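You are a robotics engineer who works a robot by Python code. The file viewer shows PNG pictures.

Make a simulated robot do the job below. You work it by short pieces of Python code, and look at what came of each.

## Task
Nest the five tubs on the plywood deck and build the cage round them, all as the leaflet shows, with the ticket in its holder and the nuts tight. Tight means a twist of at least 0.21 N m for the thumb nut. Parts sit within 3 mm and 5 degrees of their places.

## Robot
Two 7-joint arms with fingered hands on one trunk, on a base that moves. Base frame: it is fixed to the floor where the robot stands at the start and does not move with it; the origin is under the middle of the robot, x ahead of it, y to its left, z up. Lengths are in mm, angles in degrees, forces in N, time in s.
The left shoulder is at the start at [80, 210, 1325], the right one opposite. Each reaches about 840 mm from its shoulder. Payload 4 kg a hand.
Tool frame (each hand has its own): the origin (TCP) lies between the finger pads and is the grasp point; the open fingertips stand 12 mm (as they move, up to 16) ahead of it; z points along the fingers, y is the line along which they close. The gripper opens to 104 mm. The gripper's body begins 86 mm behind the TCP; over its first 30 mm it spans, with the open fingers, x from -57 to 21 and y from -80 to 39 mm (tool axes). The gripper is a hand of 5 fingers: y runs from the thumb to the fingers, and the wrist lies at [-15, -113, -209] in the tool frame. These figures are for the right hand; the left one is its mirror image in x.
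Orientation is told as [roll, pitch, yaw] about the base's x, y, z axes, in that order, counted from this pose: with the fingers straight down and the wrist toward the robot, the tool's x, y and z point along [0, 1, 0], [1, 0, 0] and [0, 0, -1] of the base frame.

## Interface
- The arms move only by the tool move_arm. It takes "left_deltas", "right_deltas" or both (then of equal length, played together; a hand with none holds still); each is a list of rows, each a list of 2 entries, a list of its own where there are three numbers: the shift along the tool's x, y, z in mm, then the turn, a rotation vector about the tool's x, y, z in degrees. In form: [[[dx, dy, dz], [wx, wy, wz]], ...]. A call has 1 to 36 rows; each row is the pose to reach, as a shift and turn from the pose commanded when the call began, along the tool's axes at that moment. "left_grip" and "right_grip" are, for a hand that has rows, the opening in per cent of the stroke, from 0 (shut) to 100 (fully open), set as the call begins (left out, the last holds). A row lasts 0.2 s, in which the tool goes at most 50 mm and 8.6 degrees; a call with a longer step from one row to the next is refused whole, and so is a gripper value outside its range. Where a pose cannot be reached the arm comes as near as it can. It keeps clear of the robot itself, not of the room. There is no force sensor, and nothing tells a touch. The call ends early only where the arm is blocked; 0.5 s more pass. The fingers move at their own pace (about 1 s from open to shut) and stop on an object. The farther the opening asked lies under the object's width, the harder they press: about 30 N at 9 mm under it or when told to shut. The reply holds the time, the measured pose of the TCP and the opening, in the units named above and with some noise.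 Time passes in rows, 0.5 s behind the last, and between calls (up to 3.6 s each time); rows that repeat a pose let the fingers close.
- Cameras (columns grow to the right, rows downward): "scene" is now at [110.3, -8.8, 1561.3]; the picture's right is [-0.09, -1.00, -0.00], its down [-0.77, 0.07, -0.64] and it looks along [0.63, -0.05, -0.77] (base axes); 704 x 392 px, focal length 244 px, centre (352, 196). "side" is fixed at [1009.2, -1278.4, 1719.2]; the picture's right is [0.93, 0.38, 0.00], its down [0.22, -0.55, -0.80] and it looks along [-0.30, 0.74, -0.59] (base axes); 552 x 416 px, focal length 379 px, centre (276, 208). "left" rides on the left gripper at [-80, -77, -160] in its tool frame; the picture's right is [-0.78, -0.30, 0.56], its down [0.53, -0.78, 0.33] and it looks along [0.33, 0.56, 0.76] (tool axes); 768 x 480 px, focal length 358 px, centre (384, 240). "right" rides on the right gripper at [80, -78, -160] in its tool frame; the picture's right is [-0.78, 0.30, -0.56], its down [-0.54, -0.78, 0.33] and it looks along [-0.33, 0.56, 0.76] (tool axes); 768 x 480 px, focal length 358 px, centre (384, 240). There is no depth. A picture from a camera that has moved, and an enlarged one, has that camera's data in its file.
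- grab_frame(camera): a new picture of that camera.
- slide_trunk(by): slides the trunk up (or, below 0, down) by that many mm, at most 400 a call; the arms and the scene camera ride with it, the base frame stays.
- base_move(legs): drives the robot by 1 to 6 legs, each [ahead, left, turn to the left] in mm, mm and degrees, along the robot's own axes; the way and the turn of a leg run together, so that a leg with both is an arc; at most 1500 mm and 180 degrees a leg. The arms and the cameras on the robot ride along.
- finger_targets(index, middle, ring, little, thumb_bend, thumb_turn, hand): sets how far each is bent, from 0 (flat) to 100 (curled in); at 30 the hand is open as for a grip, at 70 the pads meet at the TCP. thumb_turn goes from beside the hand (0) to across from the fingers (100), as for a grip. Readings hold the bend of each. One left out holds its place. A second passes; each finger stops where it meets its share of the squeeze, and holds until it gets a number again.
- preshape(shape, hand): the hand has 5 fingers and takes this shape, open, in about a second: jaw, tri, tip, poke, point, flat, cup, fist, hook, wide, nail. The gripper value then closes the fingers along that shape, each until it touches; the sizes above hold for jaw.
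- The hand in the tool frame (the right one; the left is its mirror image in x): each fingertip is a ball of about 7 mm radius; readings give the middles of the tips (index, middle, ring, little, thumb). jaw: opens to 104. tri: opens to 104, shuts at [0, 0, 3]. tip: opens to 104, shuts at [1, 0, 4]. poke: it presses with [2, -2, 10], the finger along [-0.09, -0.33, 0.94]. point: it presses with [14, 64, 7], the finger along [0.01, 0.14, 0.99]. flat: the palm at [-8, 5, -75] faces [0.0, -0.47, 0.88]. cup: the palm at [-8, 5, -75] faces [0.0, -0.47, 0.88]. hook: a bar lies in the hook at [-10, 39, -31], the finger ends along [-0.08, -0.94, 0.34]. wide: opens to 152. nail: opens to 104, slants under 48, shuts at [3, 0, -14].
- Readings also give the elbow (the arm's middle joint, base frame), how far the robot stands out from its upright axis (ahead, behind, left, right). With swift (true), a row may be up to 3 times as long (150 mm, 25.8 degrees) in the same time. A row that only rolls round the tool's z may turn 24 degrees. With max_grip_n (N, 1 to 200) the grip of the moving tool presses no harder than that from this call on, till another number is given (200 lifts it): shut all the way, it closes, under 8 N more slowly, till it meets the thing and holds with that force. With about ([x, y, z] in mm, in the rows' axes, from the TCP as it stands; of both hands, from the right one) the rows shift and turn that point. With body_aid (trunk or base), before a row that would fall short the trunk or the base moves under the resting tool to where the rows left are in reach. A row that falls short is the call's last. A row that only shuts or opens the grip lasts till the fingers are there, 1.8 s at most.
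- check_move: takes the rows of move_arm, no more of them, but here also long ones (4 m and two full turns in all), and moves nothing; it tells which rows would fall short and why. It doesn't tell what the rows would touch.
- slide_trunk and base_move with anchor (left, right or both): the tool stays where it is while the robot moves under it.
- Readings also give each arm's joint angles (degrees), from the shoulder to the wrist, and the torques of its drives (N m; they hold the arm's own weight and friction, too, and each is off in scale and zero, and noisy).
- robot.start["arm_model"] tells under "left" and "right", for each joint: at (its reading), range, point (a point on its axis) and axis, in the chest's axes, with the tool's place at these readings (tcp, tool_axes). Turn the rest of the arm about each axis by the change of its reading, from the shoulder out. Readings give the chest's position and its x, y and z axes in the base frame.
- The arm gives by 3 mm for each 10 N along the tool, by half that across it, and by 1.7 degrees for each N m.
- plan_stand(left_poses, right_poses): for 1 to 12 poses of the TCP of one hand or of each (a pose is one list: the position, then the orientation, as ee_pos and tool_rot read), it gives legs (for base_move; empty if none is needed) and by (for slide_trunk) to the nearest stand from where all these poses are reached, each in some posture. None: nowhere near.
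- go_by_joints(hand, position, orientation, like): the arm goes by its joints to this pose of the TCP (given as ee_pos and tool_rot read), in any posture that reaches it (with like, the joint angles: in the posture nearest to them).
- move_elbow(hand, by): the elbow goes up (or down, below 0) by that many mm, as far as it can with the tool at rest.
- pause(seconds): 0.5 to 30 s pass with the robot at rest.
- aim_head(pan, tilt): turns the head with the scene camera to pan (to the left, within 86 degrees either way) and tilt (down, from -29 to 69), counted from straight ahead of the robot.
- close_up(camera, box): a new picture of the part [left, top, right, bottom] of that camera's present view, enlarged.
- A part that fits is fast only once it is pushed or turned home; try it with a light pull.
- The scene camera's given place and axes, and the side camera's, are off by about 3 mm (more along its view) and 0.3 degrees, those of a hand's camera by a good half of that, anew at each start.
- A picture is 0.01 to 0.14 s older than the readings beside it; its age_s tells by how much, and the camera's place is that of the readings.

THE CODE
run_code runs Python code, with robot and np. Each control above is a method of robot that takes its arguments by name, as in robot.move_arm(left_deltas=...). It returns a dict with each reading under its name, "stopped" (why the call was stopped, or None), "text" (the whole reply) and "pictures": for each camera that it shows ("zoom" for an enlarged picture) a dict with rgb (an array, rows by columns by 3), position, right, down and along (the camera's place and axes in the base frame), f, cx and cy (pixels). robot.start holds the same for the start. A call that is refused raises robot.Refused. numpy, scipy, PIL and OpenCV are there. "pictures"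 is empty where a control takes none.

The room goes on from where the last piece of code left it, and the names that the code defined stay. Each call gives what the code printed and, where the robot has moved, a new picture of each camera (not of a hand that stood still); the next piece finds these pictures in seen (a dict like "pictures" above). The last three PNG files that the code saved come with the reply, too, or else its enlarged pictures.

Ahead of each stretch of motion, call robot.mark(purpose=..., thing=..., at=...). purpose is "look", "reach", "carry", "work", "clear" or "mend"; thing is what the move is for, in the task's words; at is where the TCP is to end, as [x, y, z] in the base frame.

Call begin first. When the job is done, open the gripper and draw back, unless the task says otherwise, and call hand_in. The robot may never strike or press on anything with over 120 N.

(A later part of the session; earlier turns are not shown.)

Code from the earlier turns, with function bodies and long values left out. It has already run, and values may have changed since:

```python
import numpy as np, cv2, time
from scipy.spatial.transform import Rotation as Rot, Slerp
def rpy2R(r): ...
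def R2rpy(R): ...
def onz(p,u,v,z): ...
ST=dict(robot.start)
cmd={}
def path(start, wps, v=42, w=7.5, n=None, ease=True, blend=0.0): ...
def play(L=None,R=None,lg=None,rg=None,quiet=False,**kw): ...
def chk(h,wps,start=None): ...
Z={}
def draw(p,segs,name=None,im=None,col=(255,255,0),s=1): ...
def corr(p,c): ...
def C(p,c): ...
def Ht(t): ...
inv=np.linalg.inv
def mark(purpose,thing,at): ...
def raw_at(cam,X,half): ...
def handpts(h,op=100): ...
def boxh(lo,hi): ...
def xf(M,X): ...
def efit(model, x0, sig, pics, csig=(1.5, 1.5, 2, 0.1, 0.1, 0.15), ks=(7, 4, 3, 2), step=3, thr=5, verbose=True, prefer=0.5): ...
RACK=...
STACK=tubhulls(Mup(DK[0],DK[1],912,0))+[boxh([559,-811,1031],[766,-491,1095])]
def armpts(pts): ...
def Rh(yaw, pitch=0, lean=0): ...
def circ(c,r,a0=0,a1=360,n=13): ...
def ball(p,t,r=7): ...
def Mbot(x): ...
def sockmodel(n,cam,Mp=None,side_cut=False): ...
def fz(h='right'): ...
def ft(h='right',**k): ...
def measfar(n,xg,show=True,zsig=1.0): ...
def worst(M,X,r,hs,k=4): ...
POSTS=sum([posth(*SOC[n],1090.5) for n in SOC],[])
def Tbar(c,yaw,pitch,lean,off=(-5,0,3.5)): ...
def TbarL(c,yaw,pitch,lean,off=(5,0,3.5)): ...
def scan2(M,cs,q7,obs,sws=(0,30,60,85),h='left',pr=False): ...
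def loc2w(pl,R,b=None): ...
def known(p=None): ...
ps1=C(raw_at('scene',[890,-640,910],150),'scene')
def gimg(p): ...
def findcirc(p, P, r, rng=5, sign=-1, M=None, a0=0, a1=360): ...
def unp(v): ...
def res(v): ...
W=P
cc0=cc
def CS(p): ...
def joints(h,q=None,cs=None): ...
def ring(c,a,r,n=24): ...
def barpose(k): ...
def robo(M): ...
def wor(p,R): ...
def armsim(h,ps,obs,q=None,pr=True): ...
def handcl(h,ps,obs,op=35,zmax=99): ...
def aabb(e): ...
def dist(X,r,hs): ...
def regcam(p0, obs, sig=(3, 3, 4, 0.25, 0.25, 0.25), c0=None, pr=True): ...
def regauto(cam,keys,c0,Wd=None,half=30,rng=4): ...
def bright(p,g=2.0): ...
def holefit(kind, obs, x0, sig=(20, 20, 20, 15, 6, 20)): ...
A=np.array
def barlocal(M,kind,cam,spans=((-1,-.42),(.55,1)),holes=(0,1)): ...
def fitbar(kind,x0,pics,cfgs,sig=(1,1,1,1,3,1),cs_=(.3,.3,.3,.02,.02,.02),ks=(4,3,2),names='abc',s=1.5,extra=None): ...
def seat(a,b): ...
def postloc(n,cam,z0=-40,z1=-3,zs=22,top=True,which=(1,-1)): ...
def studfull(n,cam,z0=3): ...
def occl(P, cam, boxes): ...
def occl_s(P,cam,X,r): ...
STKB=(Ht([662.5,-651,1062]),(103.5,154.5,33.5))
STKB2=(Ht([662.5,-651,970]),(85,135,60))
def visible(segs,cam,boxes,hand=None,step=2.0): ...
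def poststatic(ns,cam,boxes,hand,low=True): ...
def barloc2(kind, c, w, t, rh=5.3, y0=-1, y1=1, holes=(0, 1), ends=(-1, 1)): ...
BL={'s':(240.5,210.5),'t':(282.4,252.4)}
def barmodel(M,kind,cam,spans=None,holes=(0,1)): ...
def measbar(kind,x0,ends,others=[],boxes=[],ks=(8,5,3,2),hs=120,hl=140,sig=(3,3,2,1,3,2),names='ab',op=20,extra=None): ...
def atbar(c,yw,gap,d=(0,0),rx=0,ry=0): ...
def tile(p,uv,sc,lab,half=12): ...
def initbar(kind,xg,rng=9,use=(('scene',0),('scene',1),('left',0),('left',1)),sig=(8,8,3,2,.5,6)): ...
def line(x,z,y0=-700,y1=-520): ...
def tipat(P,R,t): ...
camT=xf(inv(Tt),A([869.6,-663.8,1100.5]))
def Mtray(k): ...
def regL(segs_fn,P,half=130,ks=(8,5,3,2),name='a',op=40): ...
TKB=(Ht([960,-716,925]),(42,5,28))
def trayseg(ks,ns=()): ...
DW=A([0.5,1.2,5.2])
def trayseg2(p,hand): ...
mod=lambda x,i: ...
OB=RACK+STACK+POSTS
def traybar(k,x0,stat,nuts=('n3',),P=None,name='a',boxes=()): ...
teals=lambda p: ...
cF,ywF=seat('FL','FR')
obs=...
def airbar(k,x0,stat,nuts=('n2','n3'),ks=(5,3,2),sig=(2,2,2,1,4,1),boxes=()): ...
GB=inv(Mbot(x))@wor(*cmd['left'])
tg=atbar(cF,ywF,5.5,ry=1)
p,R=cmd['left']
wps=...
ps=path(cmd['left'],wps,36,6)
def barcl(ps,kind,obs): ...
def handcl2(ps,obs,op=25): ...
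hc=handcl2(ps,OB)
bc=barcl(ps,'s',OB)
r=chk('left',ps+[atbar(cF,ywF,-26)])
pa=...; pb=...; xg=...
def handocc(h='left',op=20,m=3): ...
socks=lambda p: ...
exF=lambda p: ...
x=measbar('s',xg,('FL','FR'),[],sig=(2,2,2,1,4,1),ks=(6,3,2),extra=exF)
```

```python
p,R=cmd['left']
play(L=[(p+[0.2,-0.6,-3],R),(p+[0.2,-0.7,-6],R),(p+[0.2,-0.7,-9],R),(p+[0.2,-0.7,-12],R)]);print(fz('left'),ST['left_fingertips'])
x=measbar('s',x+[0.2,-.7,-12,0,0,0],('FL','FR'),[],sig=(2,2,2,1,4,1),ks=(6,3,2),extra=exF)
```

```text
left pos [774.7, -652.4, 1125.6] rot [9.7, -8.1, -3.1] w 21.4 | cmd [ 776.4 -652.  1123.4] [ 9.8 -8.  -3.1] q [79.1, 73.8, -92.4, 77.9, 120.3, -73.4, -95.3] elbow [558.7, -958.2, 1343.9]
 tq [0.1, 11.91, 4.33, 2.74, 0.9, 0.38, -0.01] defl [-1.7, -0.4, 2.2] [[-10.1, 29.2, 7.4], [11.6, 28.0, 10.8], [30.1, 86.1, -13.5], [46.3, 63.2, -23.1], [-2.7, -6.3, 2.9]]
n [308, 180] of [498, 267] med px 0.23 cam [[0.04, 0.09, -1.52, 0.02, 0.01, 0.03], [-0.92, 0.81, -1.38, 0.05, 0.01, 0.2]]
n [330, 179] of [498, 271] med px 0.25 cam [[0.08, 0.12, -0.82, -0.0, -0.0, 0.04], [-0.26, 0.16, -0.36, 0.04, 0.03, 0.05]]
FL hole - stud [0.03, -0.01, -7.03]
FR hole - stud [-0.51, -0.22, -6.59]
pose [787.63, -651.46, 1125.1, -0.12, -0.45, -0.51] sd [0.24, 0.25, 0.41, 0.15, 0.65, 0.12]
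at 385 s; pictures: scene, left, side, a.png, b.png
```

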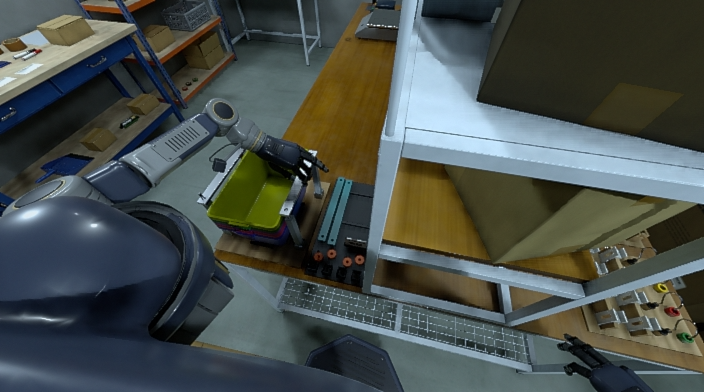

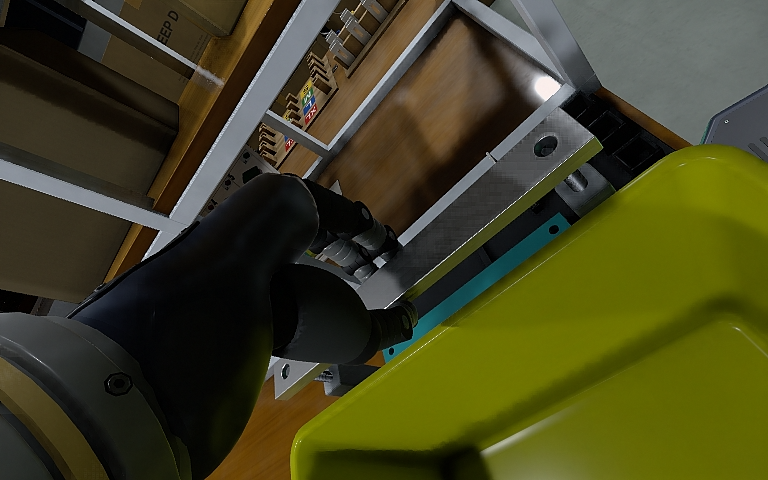

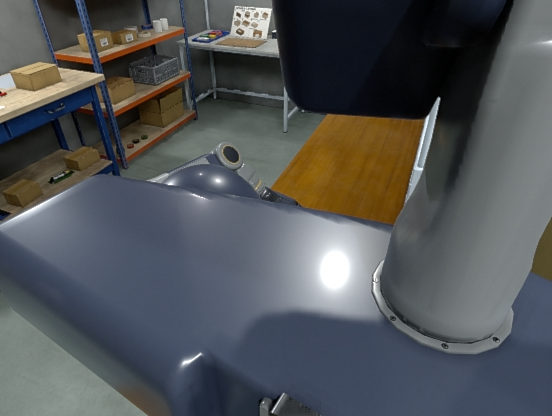

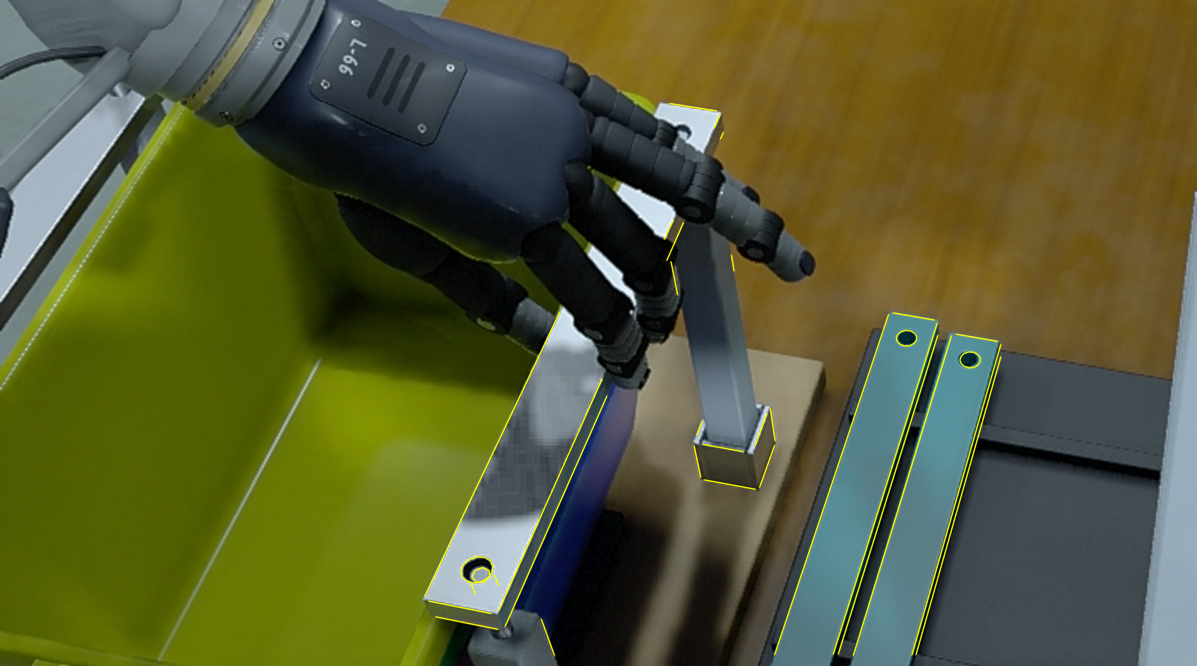

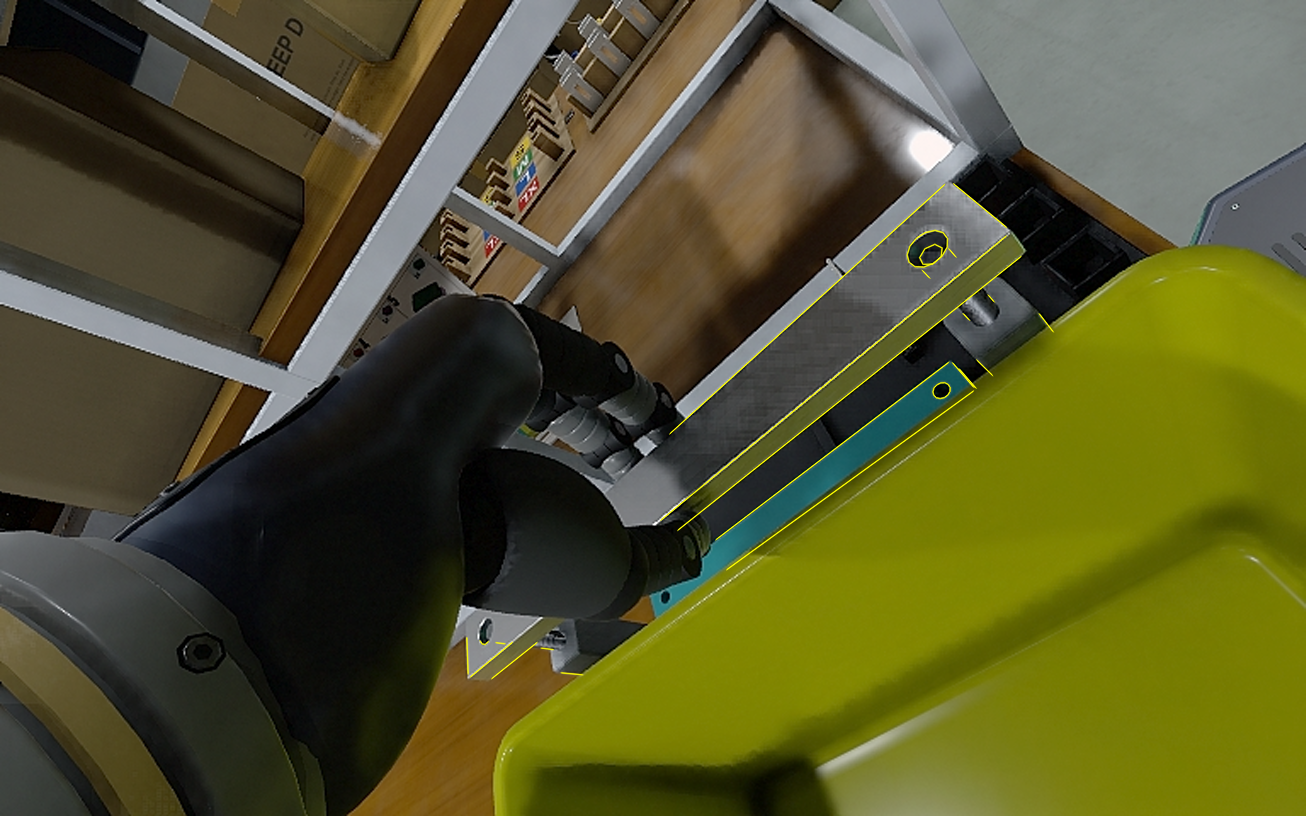

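```python
p,R=cmd['left']
play(L=[(p+[0,0,-17*k/3],R) for k in(1,2,3)]);print(fz('left'))
mark('clear','steel bar',p+[0,0,40])
ft('left',index=46,middle=46,thumb_bend=58)
x=measbar('s',np.r_[cF[:2],1095.8,0,0,ywF],('FL','FR'),[],sig=(2,2,2,1,3,1),ks=(6,3,2),op=40,extra=exF,names='a')
pf=corr(C(robot.grab_frame(camera='left')['pictures']['left'],'left'),cc0['left']+[-1,.8,-1.4,.05,.03,.2])
draw(bright(pf,1.3),[line(1014,1164,-850,-400),line(1014,1210,-850,-400),line(1014,914,-850,-400),A([[1014,-824,900],[1014,-824,1300]]),A([[1014,-437,900],[1014,-437,1300]])],'b.png',s=2);Z['beam1']=pf
```

```text
left pos [774.8, -653.8, 1108.7] rot [9.9, -8.1, -3.1] w 21.3 | cmd [ 776.4 -652.  1106.4] [ 9.8 -8.  -3.1] q [78.9, 72.2, -94.0, 76.8, 119.6, -72.2, -97.2] elbow [563.8, -956.7, 1333.8]
 tq [-0.49, 11.82, 3.55, 1.84, 0.48, 0.21, 0.03] defl [-1.6, -1.8, 2.3]
[46.0, 45.0, 10.0, 20.0, 51.0, 100.0] [[-7.5, 38.3, 3.9], [11.6, 38.0, 5.4], [30.9, 87.8, -12.7], [46.3, 63.2, -23.1], [1.7, -30.2, 3.1]] 54.6
n [305, 135] of [492, 163] med px 0.27 cam [[-0.35, 0.01, -1.04, 0.02, 0.01, 0.04], [-0.94, 1.13, 0.4, 0.03, 0.01, -0.03]]
n [299, 141] of [491, 170] med px 0.27 cam [[-0.02, 0.06, -0.09, 0.0, -0.0, 0.01], [-0.26, 0.51, -0.5, 0.04, 0.0, -0.06]]
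FL hole - stud [0.9, -0.2, -36.27]
FR hole - stud [0.85, -0.42, -36.14]
pose [788.67, -651.67, 1095.71, -0.04, -1.21, -0.37] sd [0.24, 0.23, 0.43, 0.22, 0.64, 0.14]
at 387 s; pictures: scene, left, side, a.png, b.png
```

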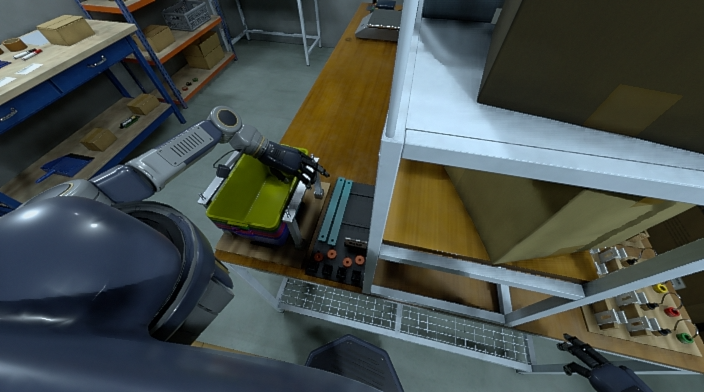

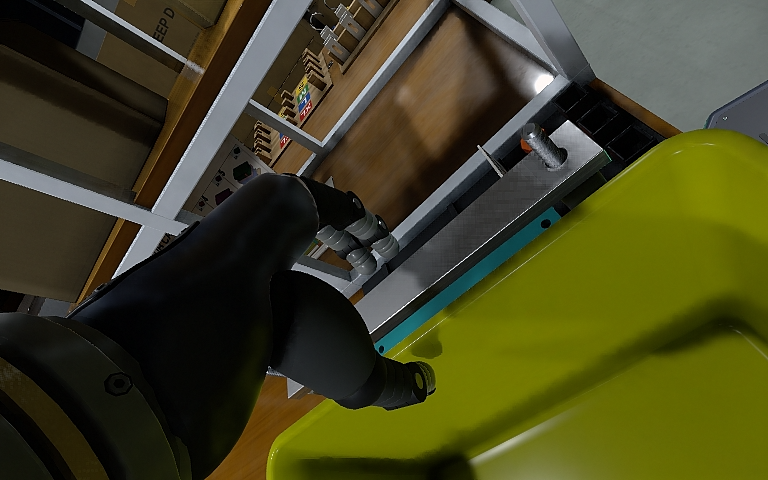

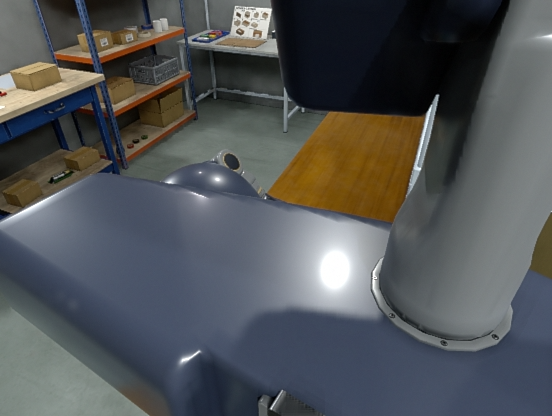

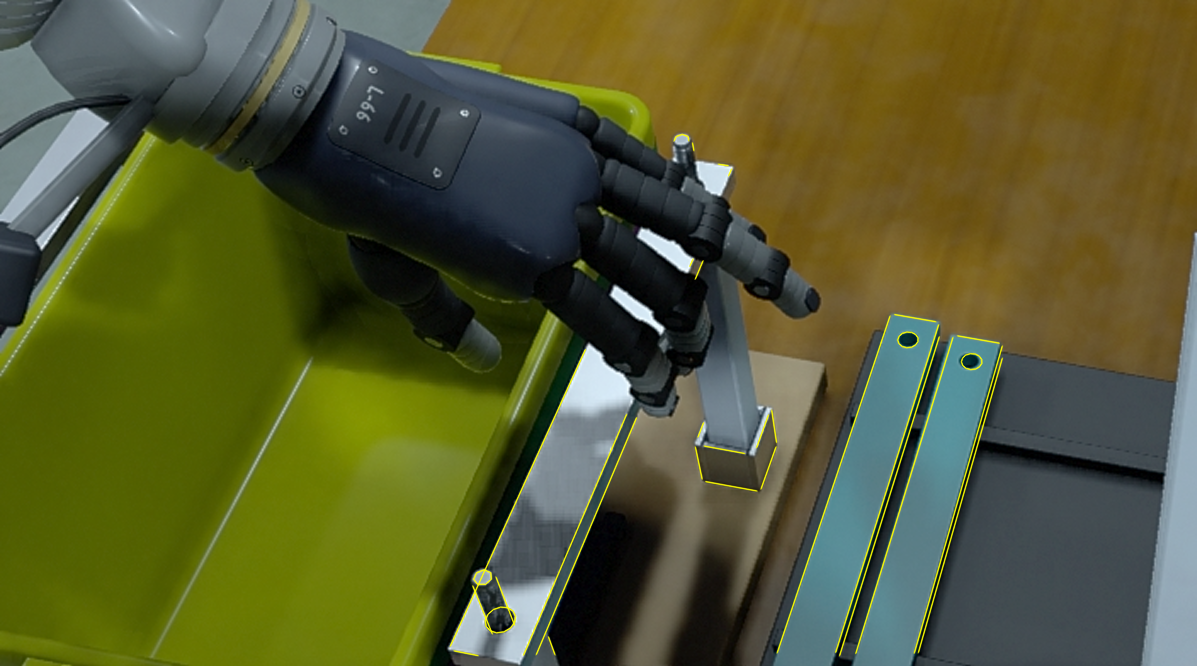

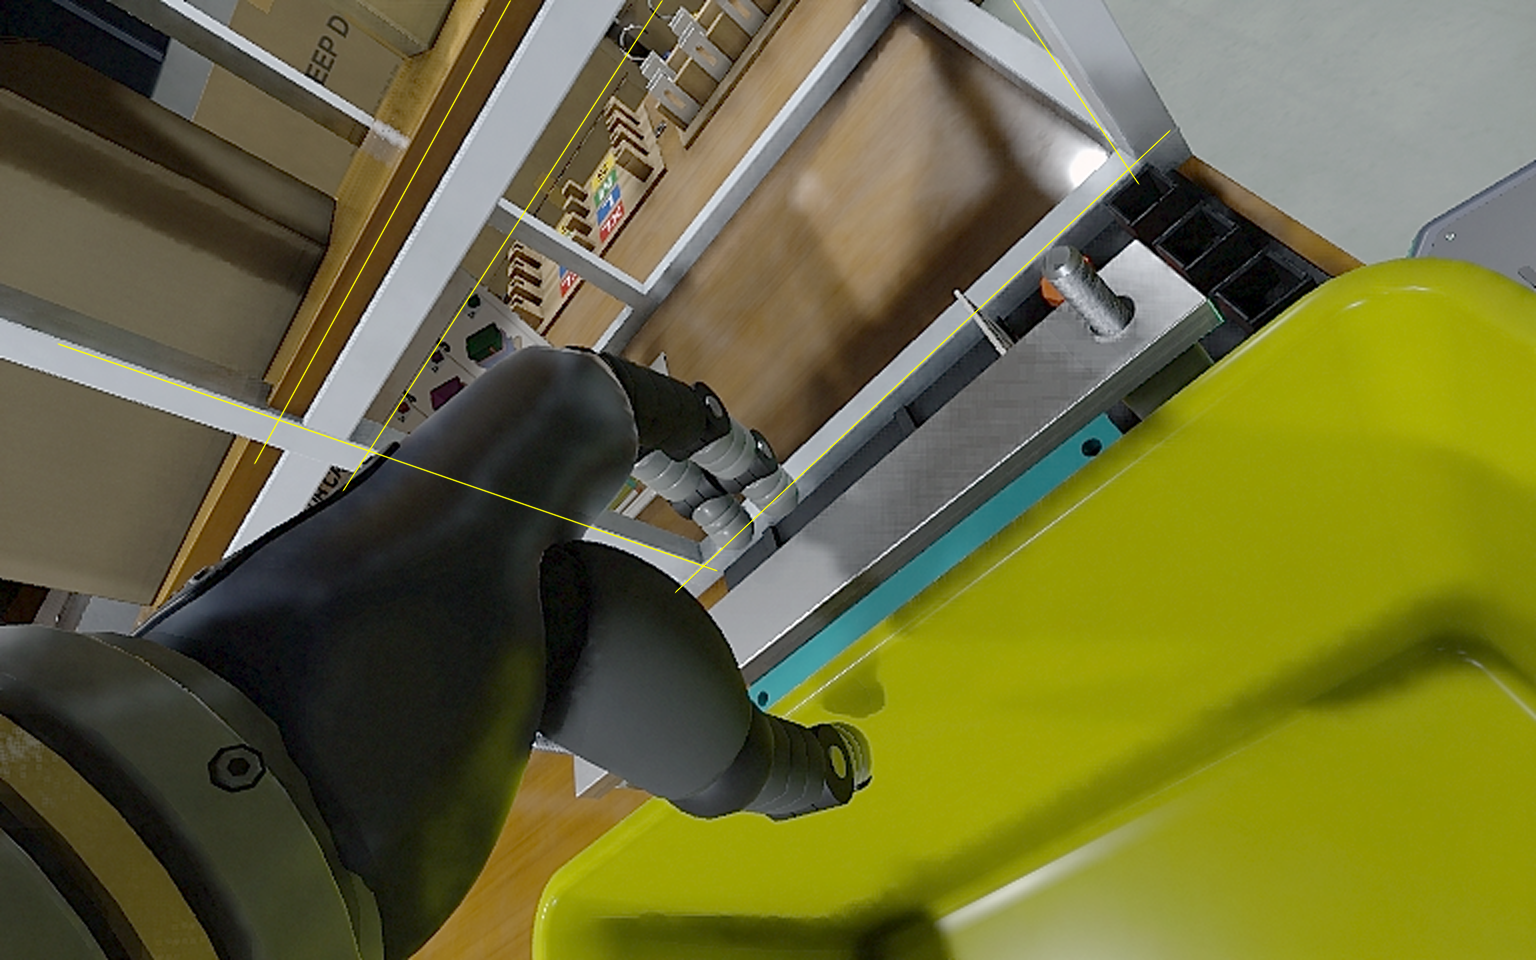

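```python
RACK[2]=boxh([1014,-852,1171],[1500,600,1216])
STL=[boxh([523,-772,1090],[550,-530,1101]),boxh([775,-772,1090],[802,-530,1101])]
DECK=[boxh([505,-830,891],[818,-470,909.5])]
OB=RACK+STACK+POSTS+STL
print(onz(ps1,612/2,42/2,909.5),onz(ps1,357/2,780/2,909.5))
ct2,ywt2=barpose('t2');ct2=ct2-[0,0,1];ct1,ywt1=barpose('t1');ct1=ct1-[0,0,1];print(ct2,ct1)
tm=[2.3,23.3,4.0]
def Rt_(pitch,lean=0): return Rh(180+ywt2-2,pitch,lean)
yT=ct2[1]+0.5
preT=tipat([873,yT,945],Rt_(20),tm)
p,R=cmd['left']
wps=[(p+[0,0,30],R),(p+[10,5,66],Rh(15,-4,7)),(A([835,-625,1180.]),Rh(90,8,3)),(A([875,-600,1160.]),Rh(165,18,0)),(A([892,-590,1080.]),Rt_(20)),(preT[0]+[0,0,35],Rt_(20)),preT]
ps=path(cmd['left'],wps,44,8.0)
seqT=[tipat([x_,yT,z_],Rt_(pi),tm) for x_,z_,pi in((873,928,20),(873,918.8,20),(880,918.8,20),(887,918.8,20),(883,925,16),(878,921,12),(877.7,914,10.5),(877.7,906.5,10.5))]
print(len(ps));q=armsim('left',ps+seqT,OB);print(handcl('left',ps+seqT,OB,20,zmax=-10))
r=chk('left',(ps+seqT)[:36])
```

```text
[ 807.3 -478.   909.5] [ 809.3 -813.1  909.5]
[ 885.4 -589.7  909.2] [ 850.7 -582.8  909.2]
28
[(29, 175), (27, 190), (27, 203), (26, 210), (26, 214), (27, 217), (27, 215), (29, 212), (31, 208), (34, 199), (37, 180), (36, 161), (32, 142), (30, 131), (28, 121), (26, 111), (25, 102), (23, 94), (22, 87), (21, 81), (20, 76), (19, 72), (20, 78), (23, 103), (26, 72), (29, 47), (32, 39), (33, 39), (34, 39), (34, 39), (33, 32), (32, 25), (29, 12), (27, 2), (27, 0), (28, 4)] [ 18.  49. -75.  44.  29. -87. 129.] elbow [ 786. -826. 1224.] wrist [ 973. -606. 1141.]
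[44, 62, 77, 78, 77, 75, 75, 74, 75, 75, 76, 77, 78, 76, 75, 75, 73, 73, 73, 72, 72, 72, 60, 39, 31, 24, 36, 36, 36, 36, 31, 25, 11, 1, -1, 3]
left hand would fall short: row 25, 26, 27, 28, 29, 30, 31, 32, 33, 34, 35, 36 (row 25: joint 7 at its end (1 is at the shoulder); short by 10.0 mm and 80.0 degrees; another posture of the arm reaches the last pose; with body_aid the robot looks for a place from which the rows are in reach)
left fingertips at the last pose, as now bent (base frame): [[861.0, -581.0, 900.0], [861.0, -600.0, 898.0], [809.0, -617.0, 908.0], [829.0, -633.0, 923.0], [929.0, -592.0, 914.0]]
at 387 s; pictures: scene, side
```

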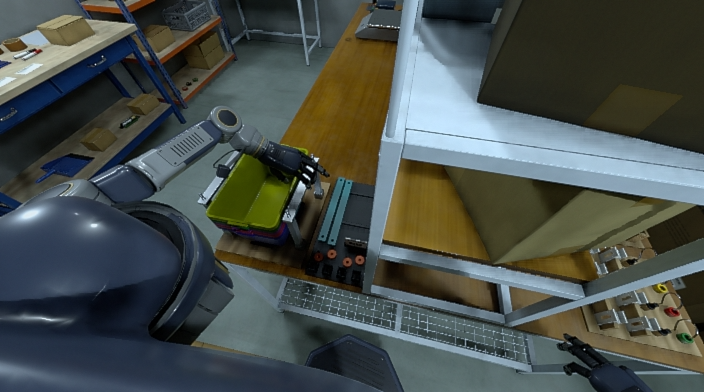

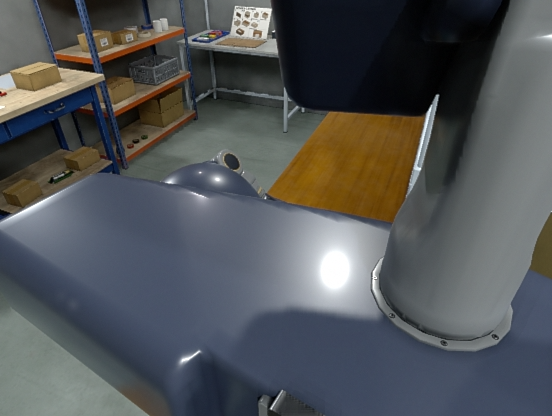

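```python
def rows(start,ps):
    p0,Ra=start;out=[];prev=np.zeros(3)
    for p,R in ps:
        v=np.degrees(Rot.from_matrix(Ra.T@R).as_rotvec());n=np.linalg.norm(v)
        if n>1e-6:
            u=v/n;v=min((v+360*k*u for k in(-2,-1,0,1,2)),key=lambda w:np.linalg.norm(w-prev))
        prev=v;out.append([[round(float(a),3) for a in Ra.T@(p-p0)],[round(float(a),3) for a in v]])
    return out
seqT=[tipat([x_,yT,z_],Rt_(pi),tm) for x_,z_,pi in((873,928,20),(873,918.8,20),(880,918.8,20),(887,918.8,20),(883,925,19),(878,921,15),(877.7,913,12),(877.7,906.5,10.5))]
r=chk('left',(ps+seqT)[:36])
rw=np.array(rows(cmd['left'],ps));print(np.linalg.norm(np.diff(rw[:,1],axis=0),axis=1).round(1),np.linalg.norm(np.diff(rw[:,0],axis=0),axis=1).round())
```

```text
every row is in reach
left fingertips at the last pose, as now bent (base frame): [[861.0, -581.0, 900.0], [861.0, -600.0, 898.0], [809.0, -617.0, 908.0], [829.0, -633.0, 923.0], [929.0, -592.0, 914.0]]
[7.3 7.9 7.9 7.9 7.9 7.9 7.9 7.9 7.9 7.9 7.9 7.9 8.  8.  8.  8.  8.  8.  8.  8.  8.1 7.6 7.1 3.3 0.  0.  0. ] [19. 17.  8.  6.  6.  6.  6.  6.  6.  6.  6.  6.  5.  5.  5.  5.  5.  5.  5.  5.  5. 21. 44. 43. 44. 44. 17.]
at 387 s; pictures: scene, side
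```

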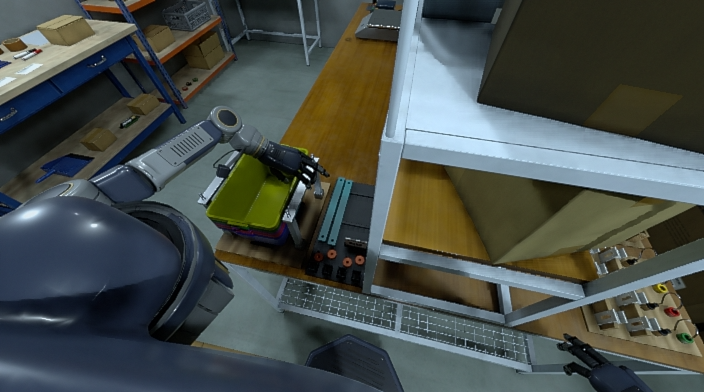

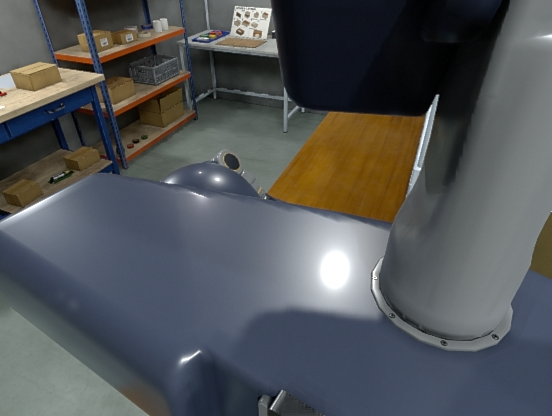

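```python
mark('reach','teal bar',seqT[-1][0])
play(L=ps,lg=21.5);print(ST['left_shape'],ST['left_fingertips'],ST['left_bend'])
def traybar(k,x0,stat,nuts=('n2','n3'),boxes=(),sig=(3,1,.2,.1,.3,1),ks=(8,5,3,2)):
    pa=CS(raw_at('scene',x0[:3]+[0,-50,0],110));p_=corr(C(raw_at('left',x0[:3],170),'left'),cc0['left']);hand=handocc(op=30)
    pts,ax=joints('left');Aa,ra=armpts(pts+DW);hs=(np.vstack([hand[0],Aa,xf(wor(*cmd['left']),A([[-80,-77,-160.]]))]),np.r_[hand[1],ra,28])
    bx=[TKB,(Ht([1028,-838,1300]),(15,15,600))]+list(boxes);hh=[hs,hand]
    loc=[[xf(inv(Mbot(x0)),S) for S in visible(barmodel(Mbot(x0),k,pp_),pp_,bx,h_)] for pp_,h_ in zip((pa,p_),hh)]
    ex=[visible(stat(pp_)+[circ(W[n],4.4,0,360,12) for n in nuts],pp_,bx,h_) for pp_,h_ in zip((pa,p_),hh)]
    mod=lambda x,i:[xf(Mbot(x),S) for S in loc[i]]+ex[i]
    x,pp,sd=efit(mod,x0,sig,[pa,p_],csig=[(1.5,1.5,1.5,.05,.05,.1),(2.5,2.5,2.5,.2,.2,.2)],ks=ks,step=4);print(x.round(2))
    q=pp[1];Rt=rpy2R(ST['left_tool_rot']);P_=q['position']-Rt@camT;print('true tcp',P_.round(1),'minus cmd',(P_-cmd['left'][0]).round(1))
    tp=np.array(ST['left_fingertips'])@Rt.T+P_;print(tp.round(1))
    draw(bright(q,1.3),mod(x,1)+[ball(q,t) for t in tp],'a.png',s=1.6);draw(bright(pp[0],1.3),mod(x,0)+[ball(pp[0],t) for t in tp],'b.png',s=1.6);return x,tp
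st1=lambda p:barmodel(Mtray('t1'),'t',p)+socks(p)
xt,tp=traybar('t',np.r_[ct2,0,0,ywt2],st1,sig=(.2,.2,.1,.05,.1,.05))
```

```text
left pos [891.6, -588.6, 952.8] rot [-0.3, 20.2, 177.7] w 32.5 | cmd [ 893.1 -588.9  951.5] [  0.   20.  177.7] q [30.4, 69.2, -110.7, 59.5, 68.0, -74.1, 137.7] elbow [720.7, -785.5, 1327.4]
wide [[-5.7, 22.3, 4.2], [10.8, 24.1, 3.6], [27.0, 24.4, -0.5], [42.8, 26.2, -12.9], [0.2, -24.3, 3.3]] [57.0, 57.0, 57.0, 58.0, 58.0, 100.0]
n [162, 40] of [301, 286] med px 0.19 cam [[0.05, -0.02, -0.39, 0.0, 0.01, 0.07], [1.34, -1.08, 2.29, 0.08, 0.03, 0.1]]
[ 885.4 -589.6  909.2    0.    -0.    -0.2]
true tcp [ 885.7 -590.2  953.1] minus cmd [-7.4 -1.3  1.5]
[[ 866.5 -583.7  941.5]
 [ 864.  -600.1  941.3]
 [ 861.7 -616.3  945. ]
 [ 855.1 -631.9  955.9]
 [ 909.7 -591.4  958.4]]
at 394 s; pictures: scene, left, side, a.png, b.png
```

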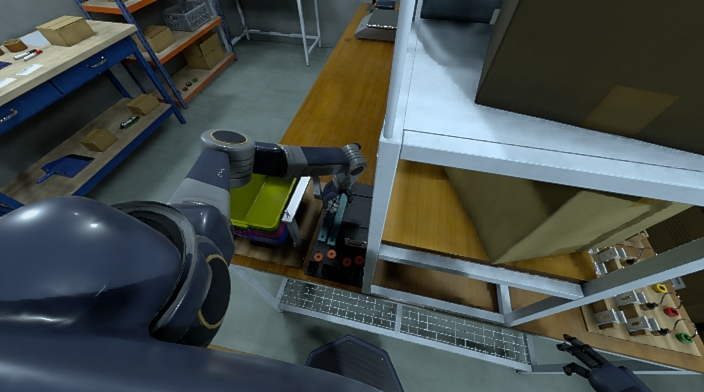

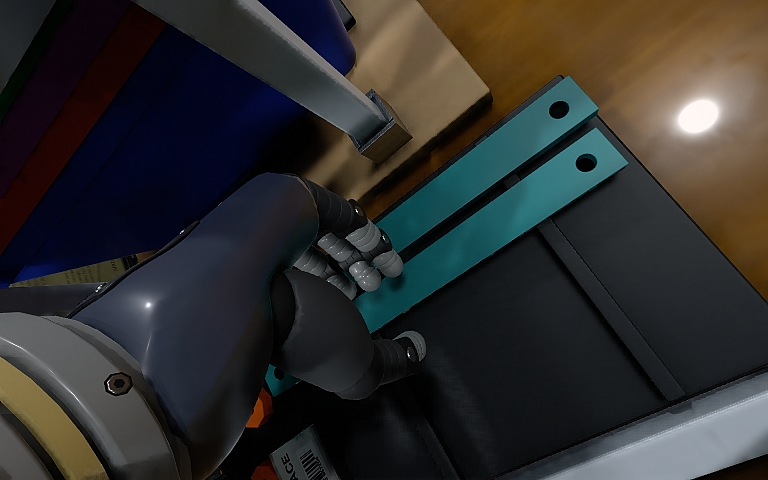

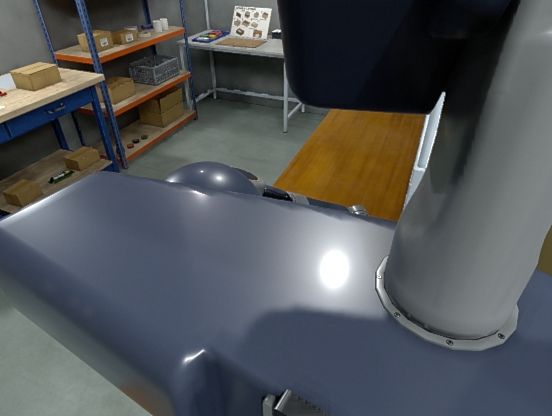

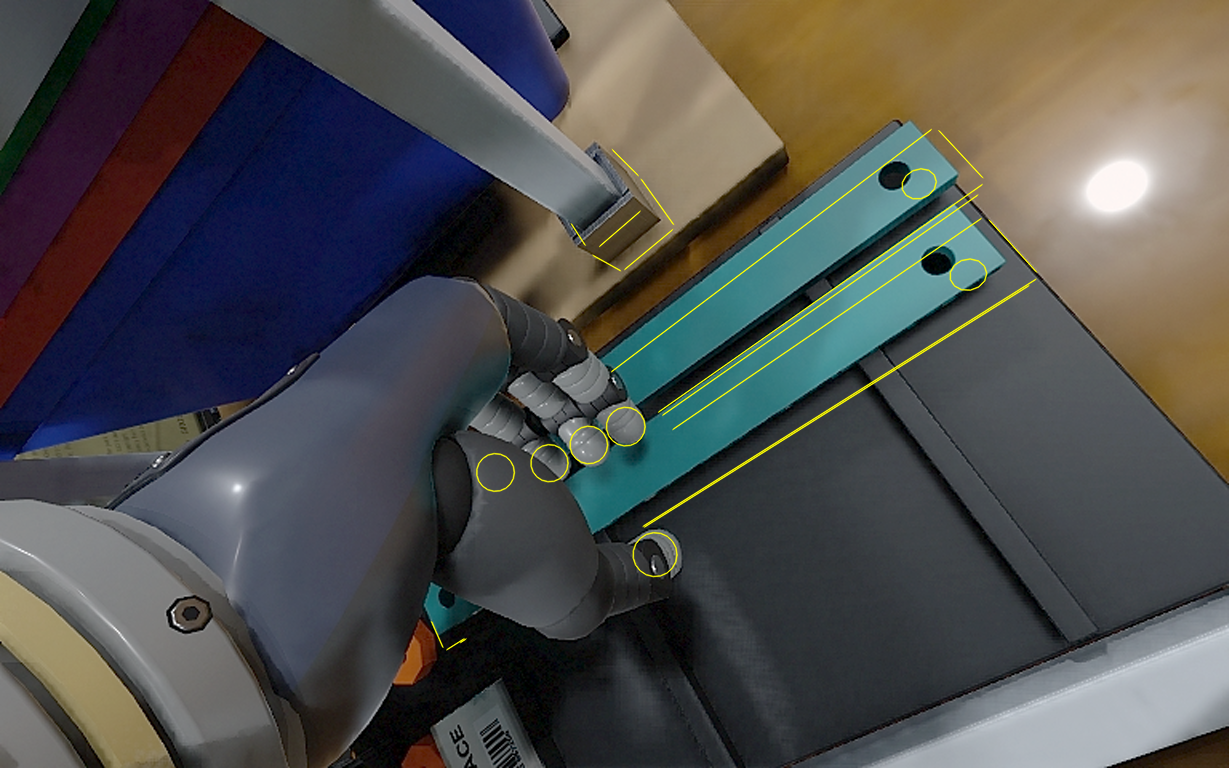

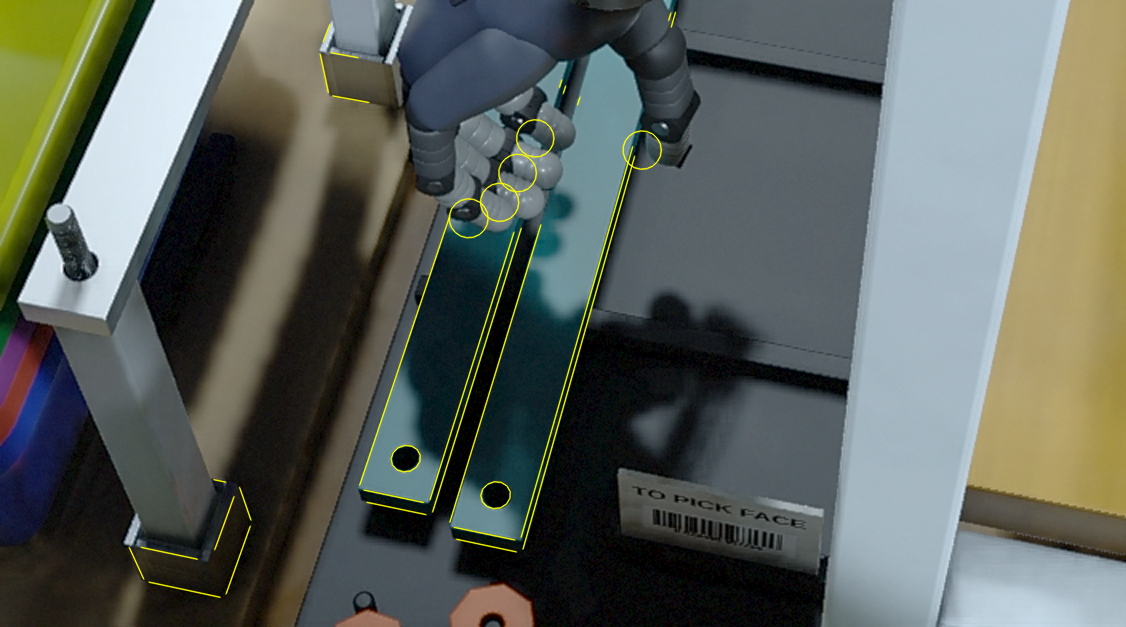

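```python
DR=A([2.0,1.3,2.2]);ROTL=A([0,0,0,.2,-.12,.15])
def CL(p):
    q=corr(p,ROTL);q['position']=q['position']+DR+rpy2R(ST['left_tool_rot'])@(camT-[-80,-77,-160]);return q
_C0=globals().get('_C0',C)
def C(p,c): return CL(p) if c=='left' else _C0(p,c)
cc0['left']=np.zeros(6)
cl=regauto('left',['t10','t20'],cc0['left'],rng=8)
cc0['left']=cl
xt,tp=traybar('t',np.r_[ct2,0,0,ywt2],st1,sig=(.2,.2,.1,.05,.1,.05),nuts=())
cc0['left']=np.zeros(6)
```

```text
rms 0.19 [-0.61, 3.29, -6.86, -0.16, 0.03, -0.18]
n [177, 204] of [301, 310] med px 0.28 cam [[-0.1, 0.01, 0.15, 0.0, 0.01, 0.08], [2.05, -1.45, 5.65, 0.28, 0.12, 0.3]]
[ 885.2 -589.7  909.2    0.     0.    -0.1]
true tcp [ 895.5 -587.9  957.3] minus cmd [2.4 1.  5.7]
[[ 876.3 -581.4  945.6]
 [ 873.8 -597.8  945.5]
 [ 871.4 -614.   949.2]
 [ 864.9 -629.6  960.1]
 [ 919.5 -589.   962.5]]
at 394 s; pictures: a.png, b.png
```

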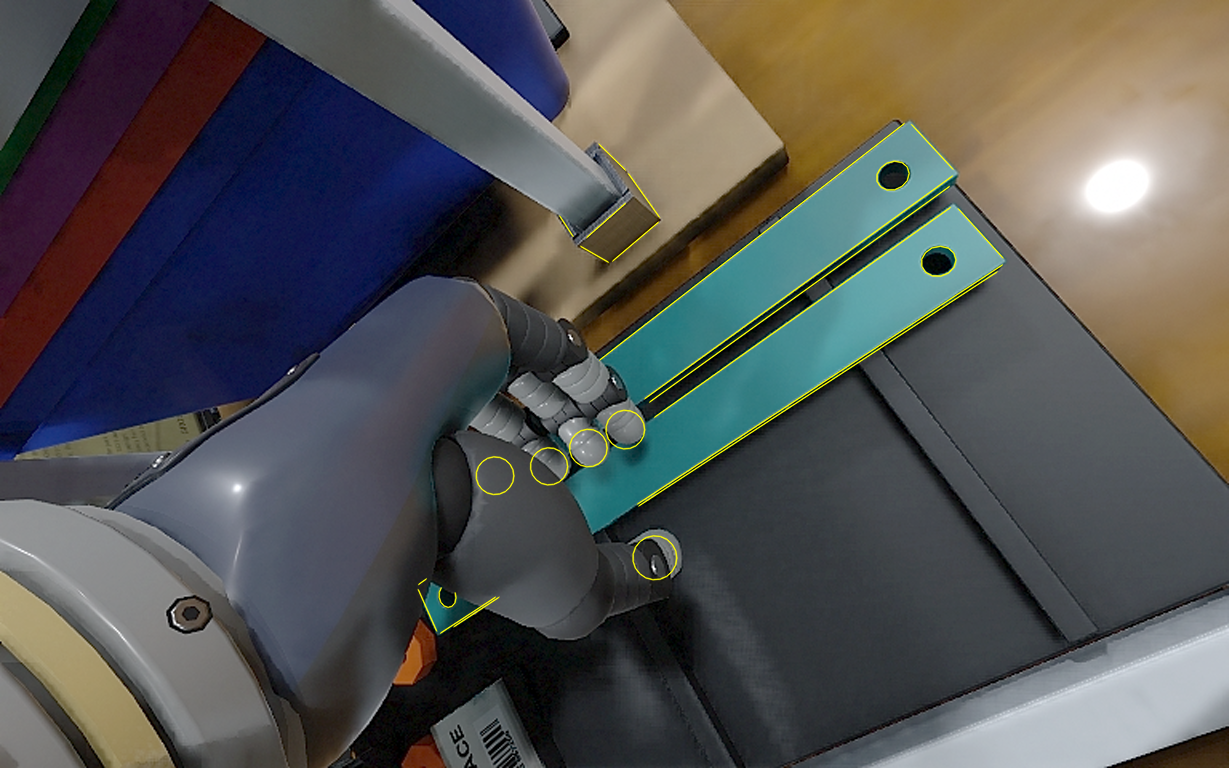

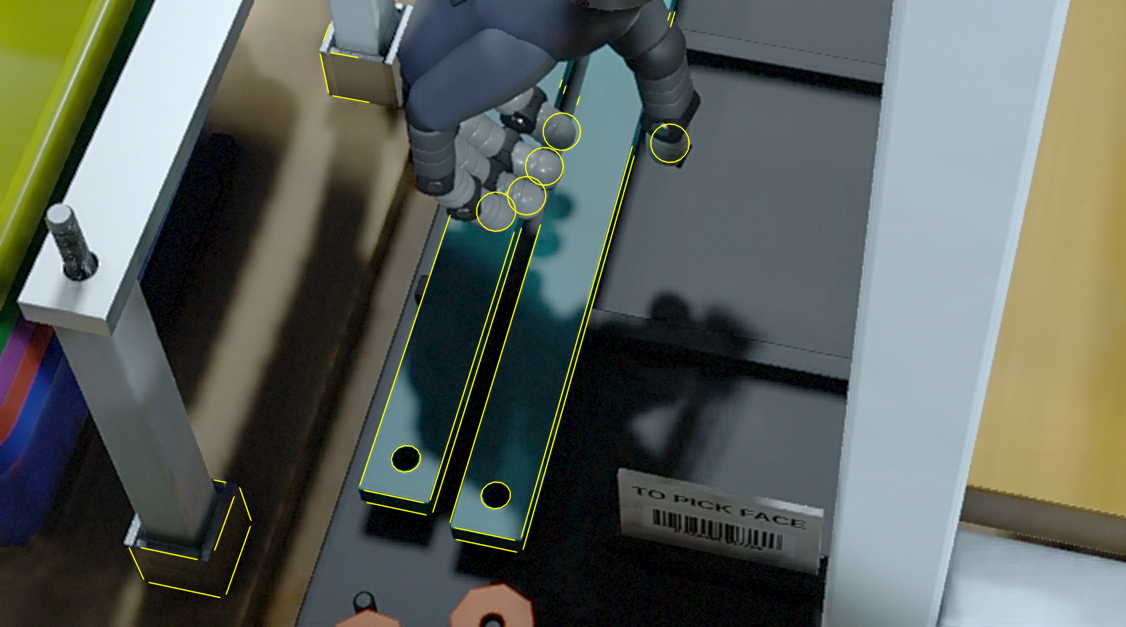

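```python
DW=A([2.2,1.0,5.2]);tm=[2.5,23.2,3.9]
def Rt_(pitch,lean=0): return Rh(181.5+ywt2,pitch,lean)
mark('work','teal bar',tipat([888.5,yT,918.8],Rt_(20),tm)[0])
seq=[tipat([x_,yT,z_],Rt_(pi),tm) for x_,z_,pi in((874,930,20),(873.7,922,20),(873.7,918.8,20),(878,918.8,20),(884,918.8,20),(888.7,918.8,20),(887.5,925,19.5),(881,925,17),(878.3,923,15))]
play(L=seq);print(fz('left'),ST['left_fingertips'])
pa=CS(raw_at('scene',[885,-640,910],110));pb=C(raw_at('left',[885,-560,910],120),'left')
xg=np.r_[ct2+[15,0,0],0,0,ywt2]
for p_,n in((pa,'b'),(pb,'a')): draw(bright(p_,1.3),barmodel(Mbot(xg),'t',p_)+barmodel(Mtray('t1'),'t',p_),n+'.png',s=1.6)
```

```text
left pos [897.1, -586.2, 930.9] rot [-0.3, 15.1, -178.7] w 32.7 | cmd [ 897.4 -587.2  927.6] [   0.    15.  -178.8] q [23.5, 67.2, -111.7, 52.0, 67.9, -75.8, 142.1] elbow [756.1, -776.3, 1312.7]
 tq [-0.39, 13.15, 1.3, 0.53, -0.27, -0.76, -0.05] defl [-0.3, 1.0, 3.3] [[-5.6, 22.9, 5.2], [11.0, 23.1, 4.2], [27.0, 24.4, -0.5], [42.8, 26.2, -12.9], [0.2, -24.3, 3.3]]
at 396 s; pictures: scene, left, side, b.png, a.png
```

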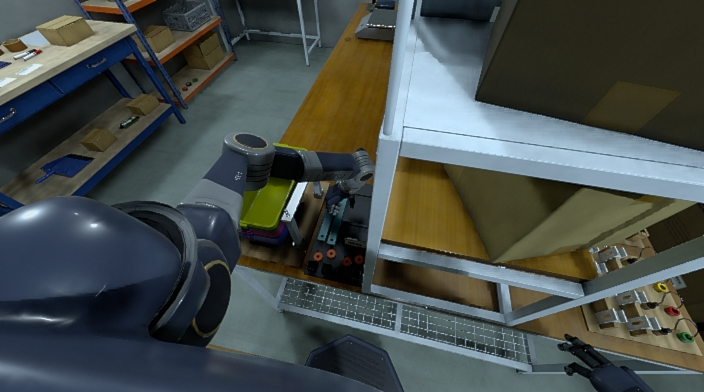

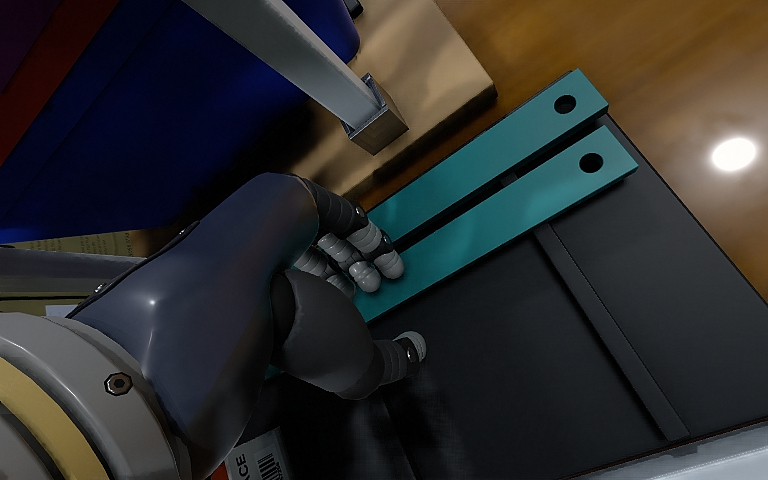

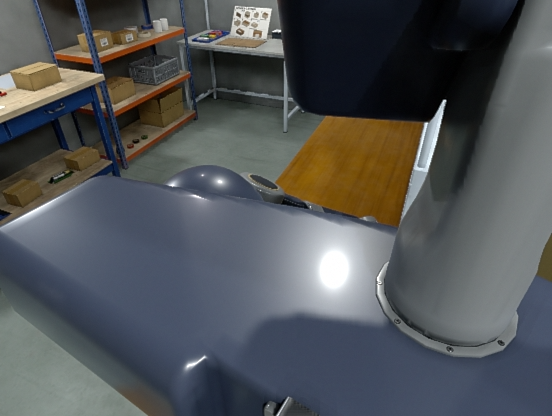

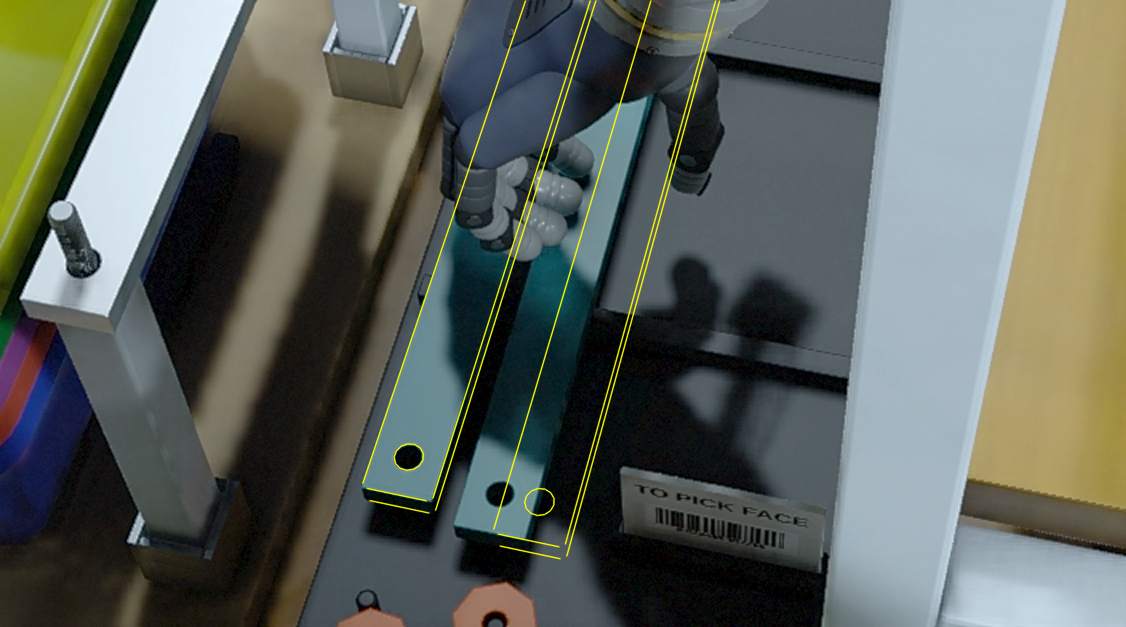

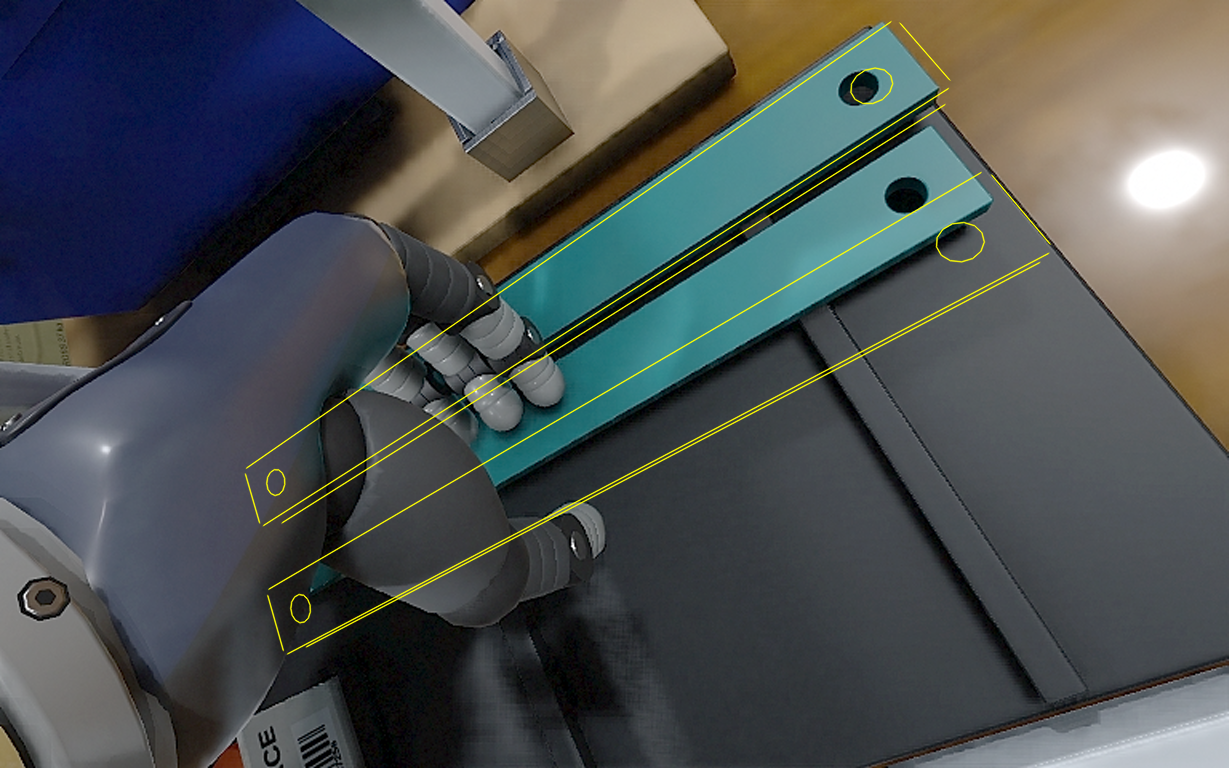

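```python
def trayL(k,x0,stat,holes,**kw):
    global cc0
    cc0['left']=regauto('left',holes,np.zeros(6),rng=6)*[1,1,.3,1,1,1]
    out=traybar(k,x0,stat,nuts=(),**kw);cc0['left']=np.zeros(6);return out
xt,tp=trayL('t',np.r_[ct2,0,0,ywt2],st1,['t10','t20'],sig=(1,.5,.1,.05,.1,.3))
pz=CS(raw_at('scene',tp[:2].mean(0),25));draw(bright(pz,1.3),[ball(pz,t) for t in tp],'c.png',s=1.8)
```

```text
rms 0.15 [0.32, 1.98, -7.11, -0.11, 0.03, -0.16]
n [186, 216] of [301, 297] med px 0.15 cam [[0.23, -0.1, -0.84, 0.01, -0.0, 0.0], [2.47, -2.14, 0.47, 0.03, 0.04, 0.07]]
[ 885.1 -589.7  909.2   -0.     0.     0.2]
true tcp [ 899.7 -584.2  933.6] minus cmd [2.3 3.  6. ]
[[ 878.8 -579.   922.6]
 [ 878.8 -595.6  923.4]
 [ 876.7 -611.7  927.6]
 [ 872.1 -627.7  939. ]
 [ 924.  -583.8  936.7]]
at 396 s; pictures: a.png, b.png, c.png
```

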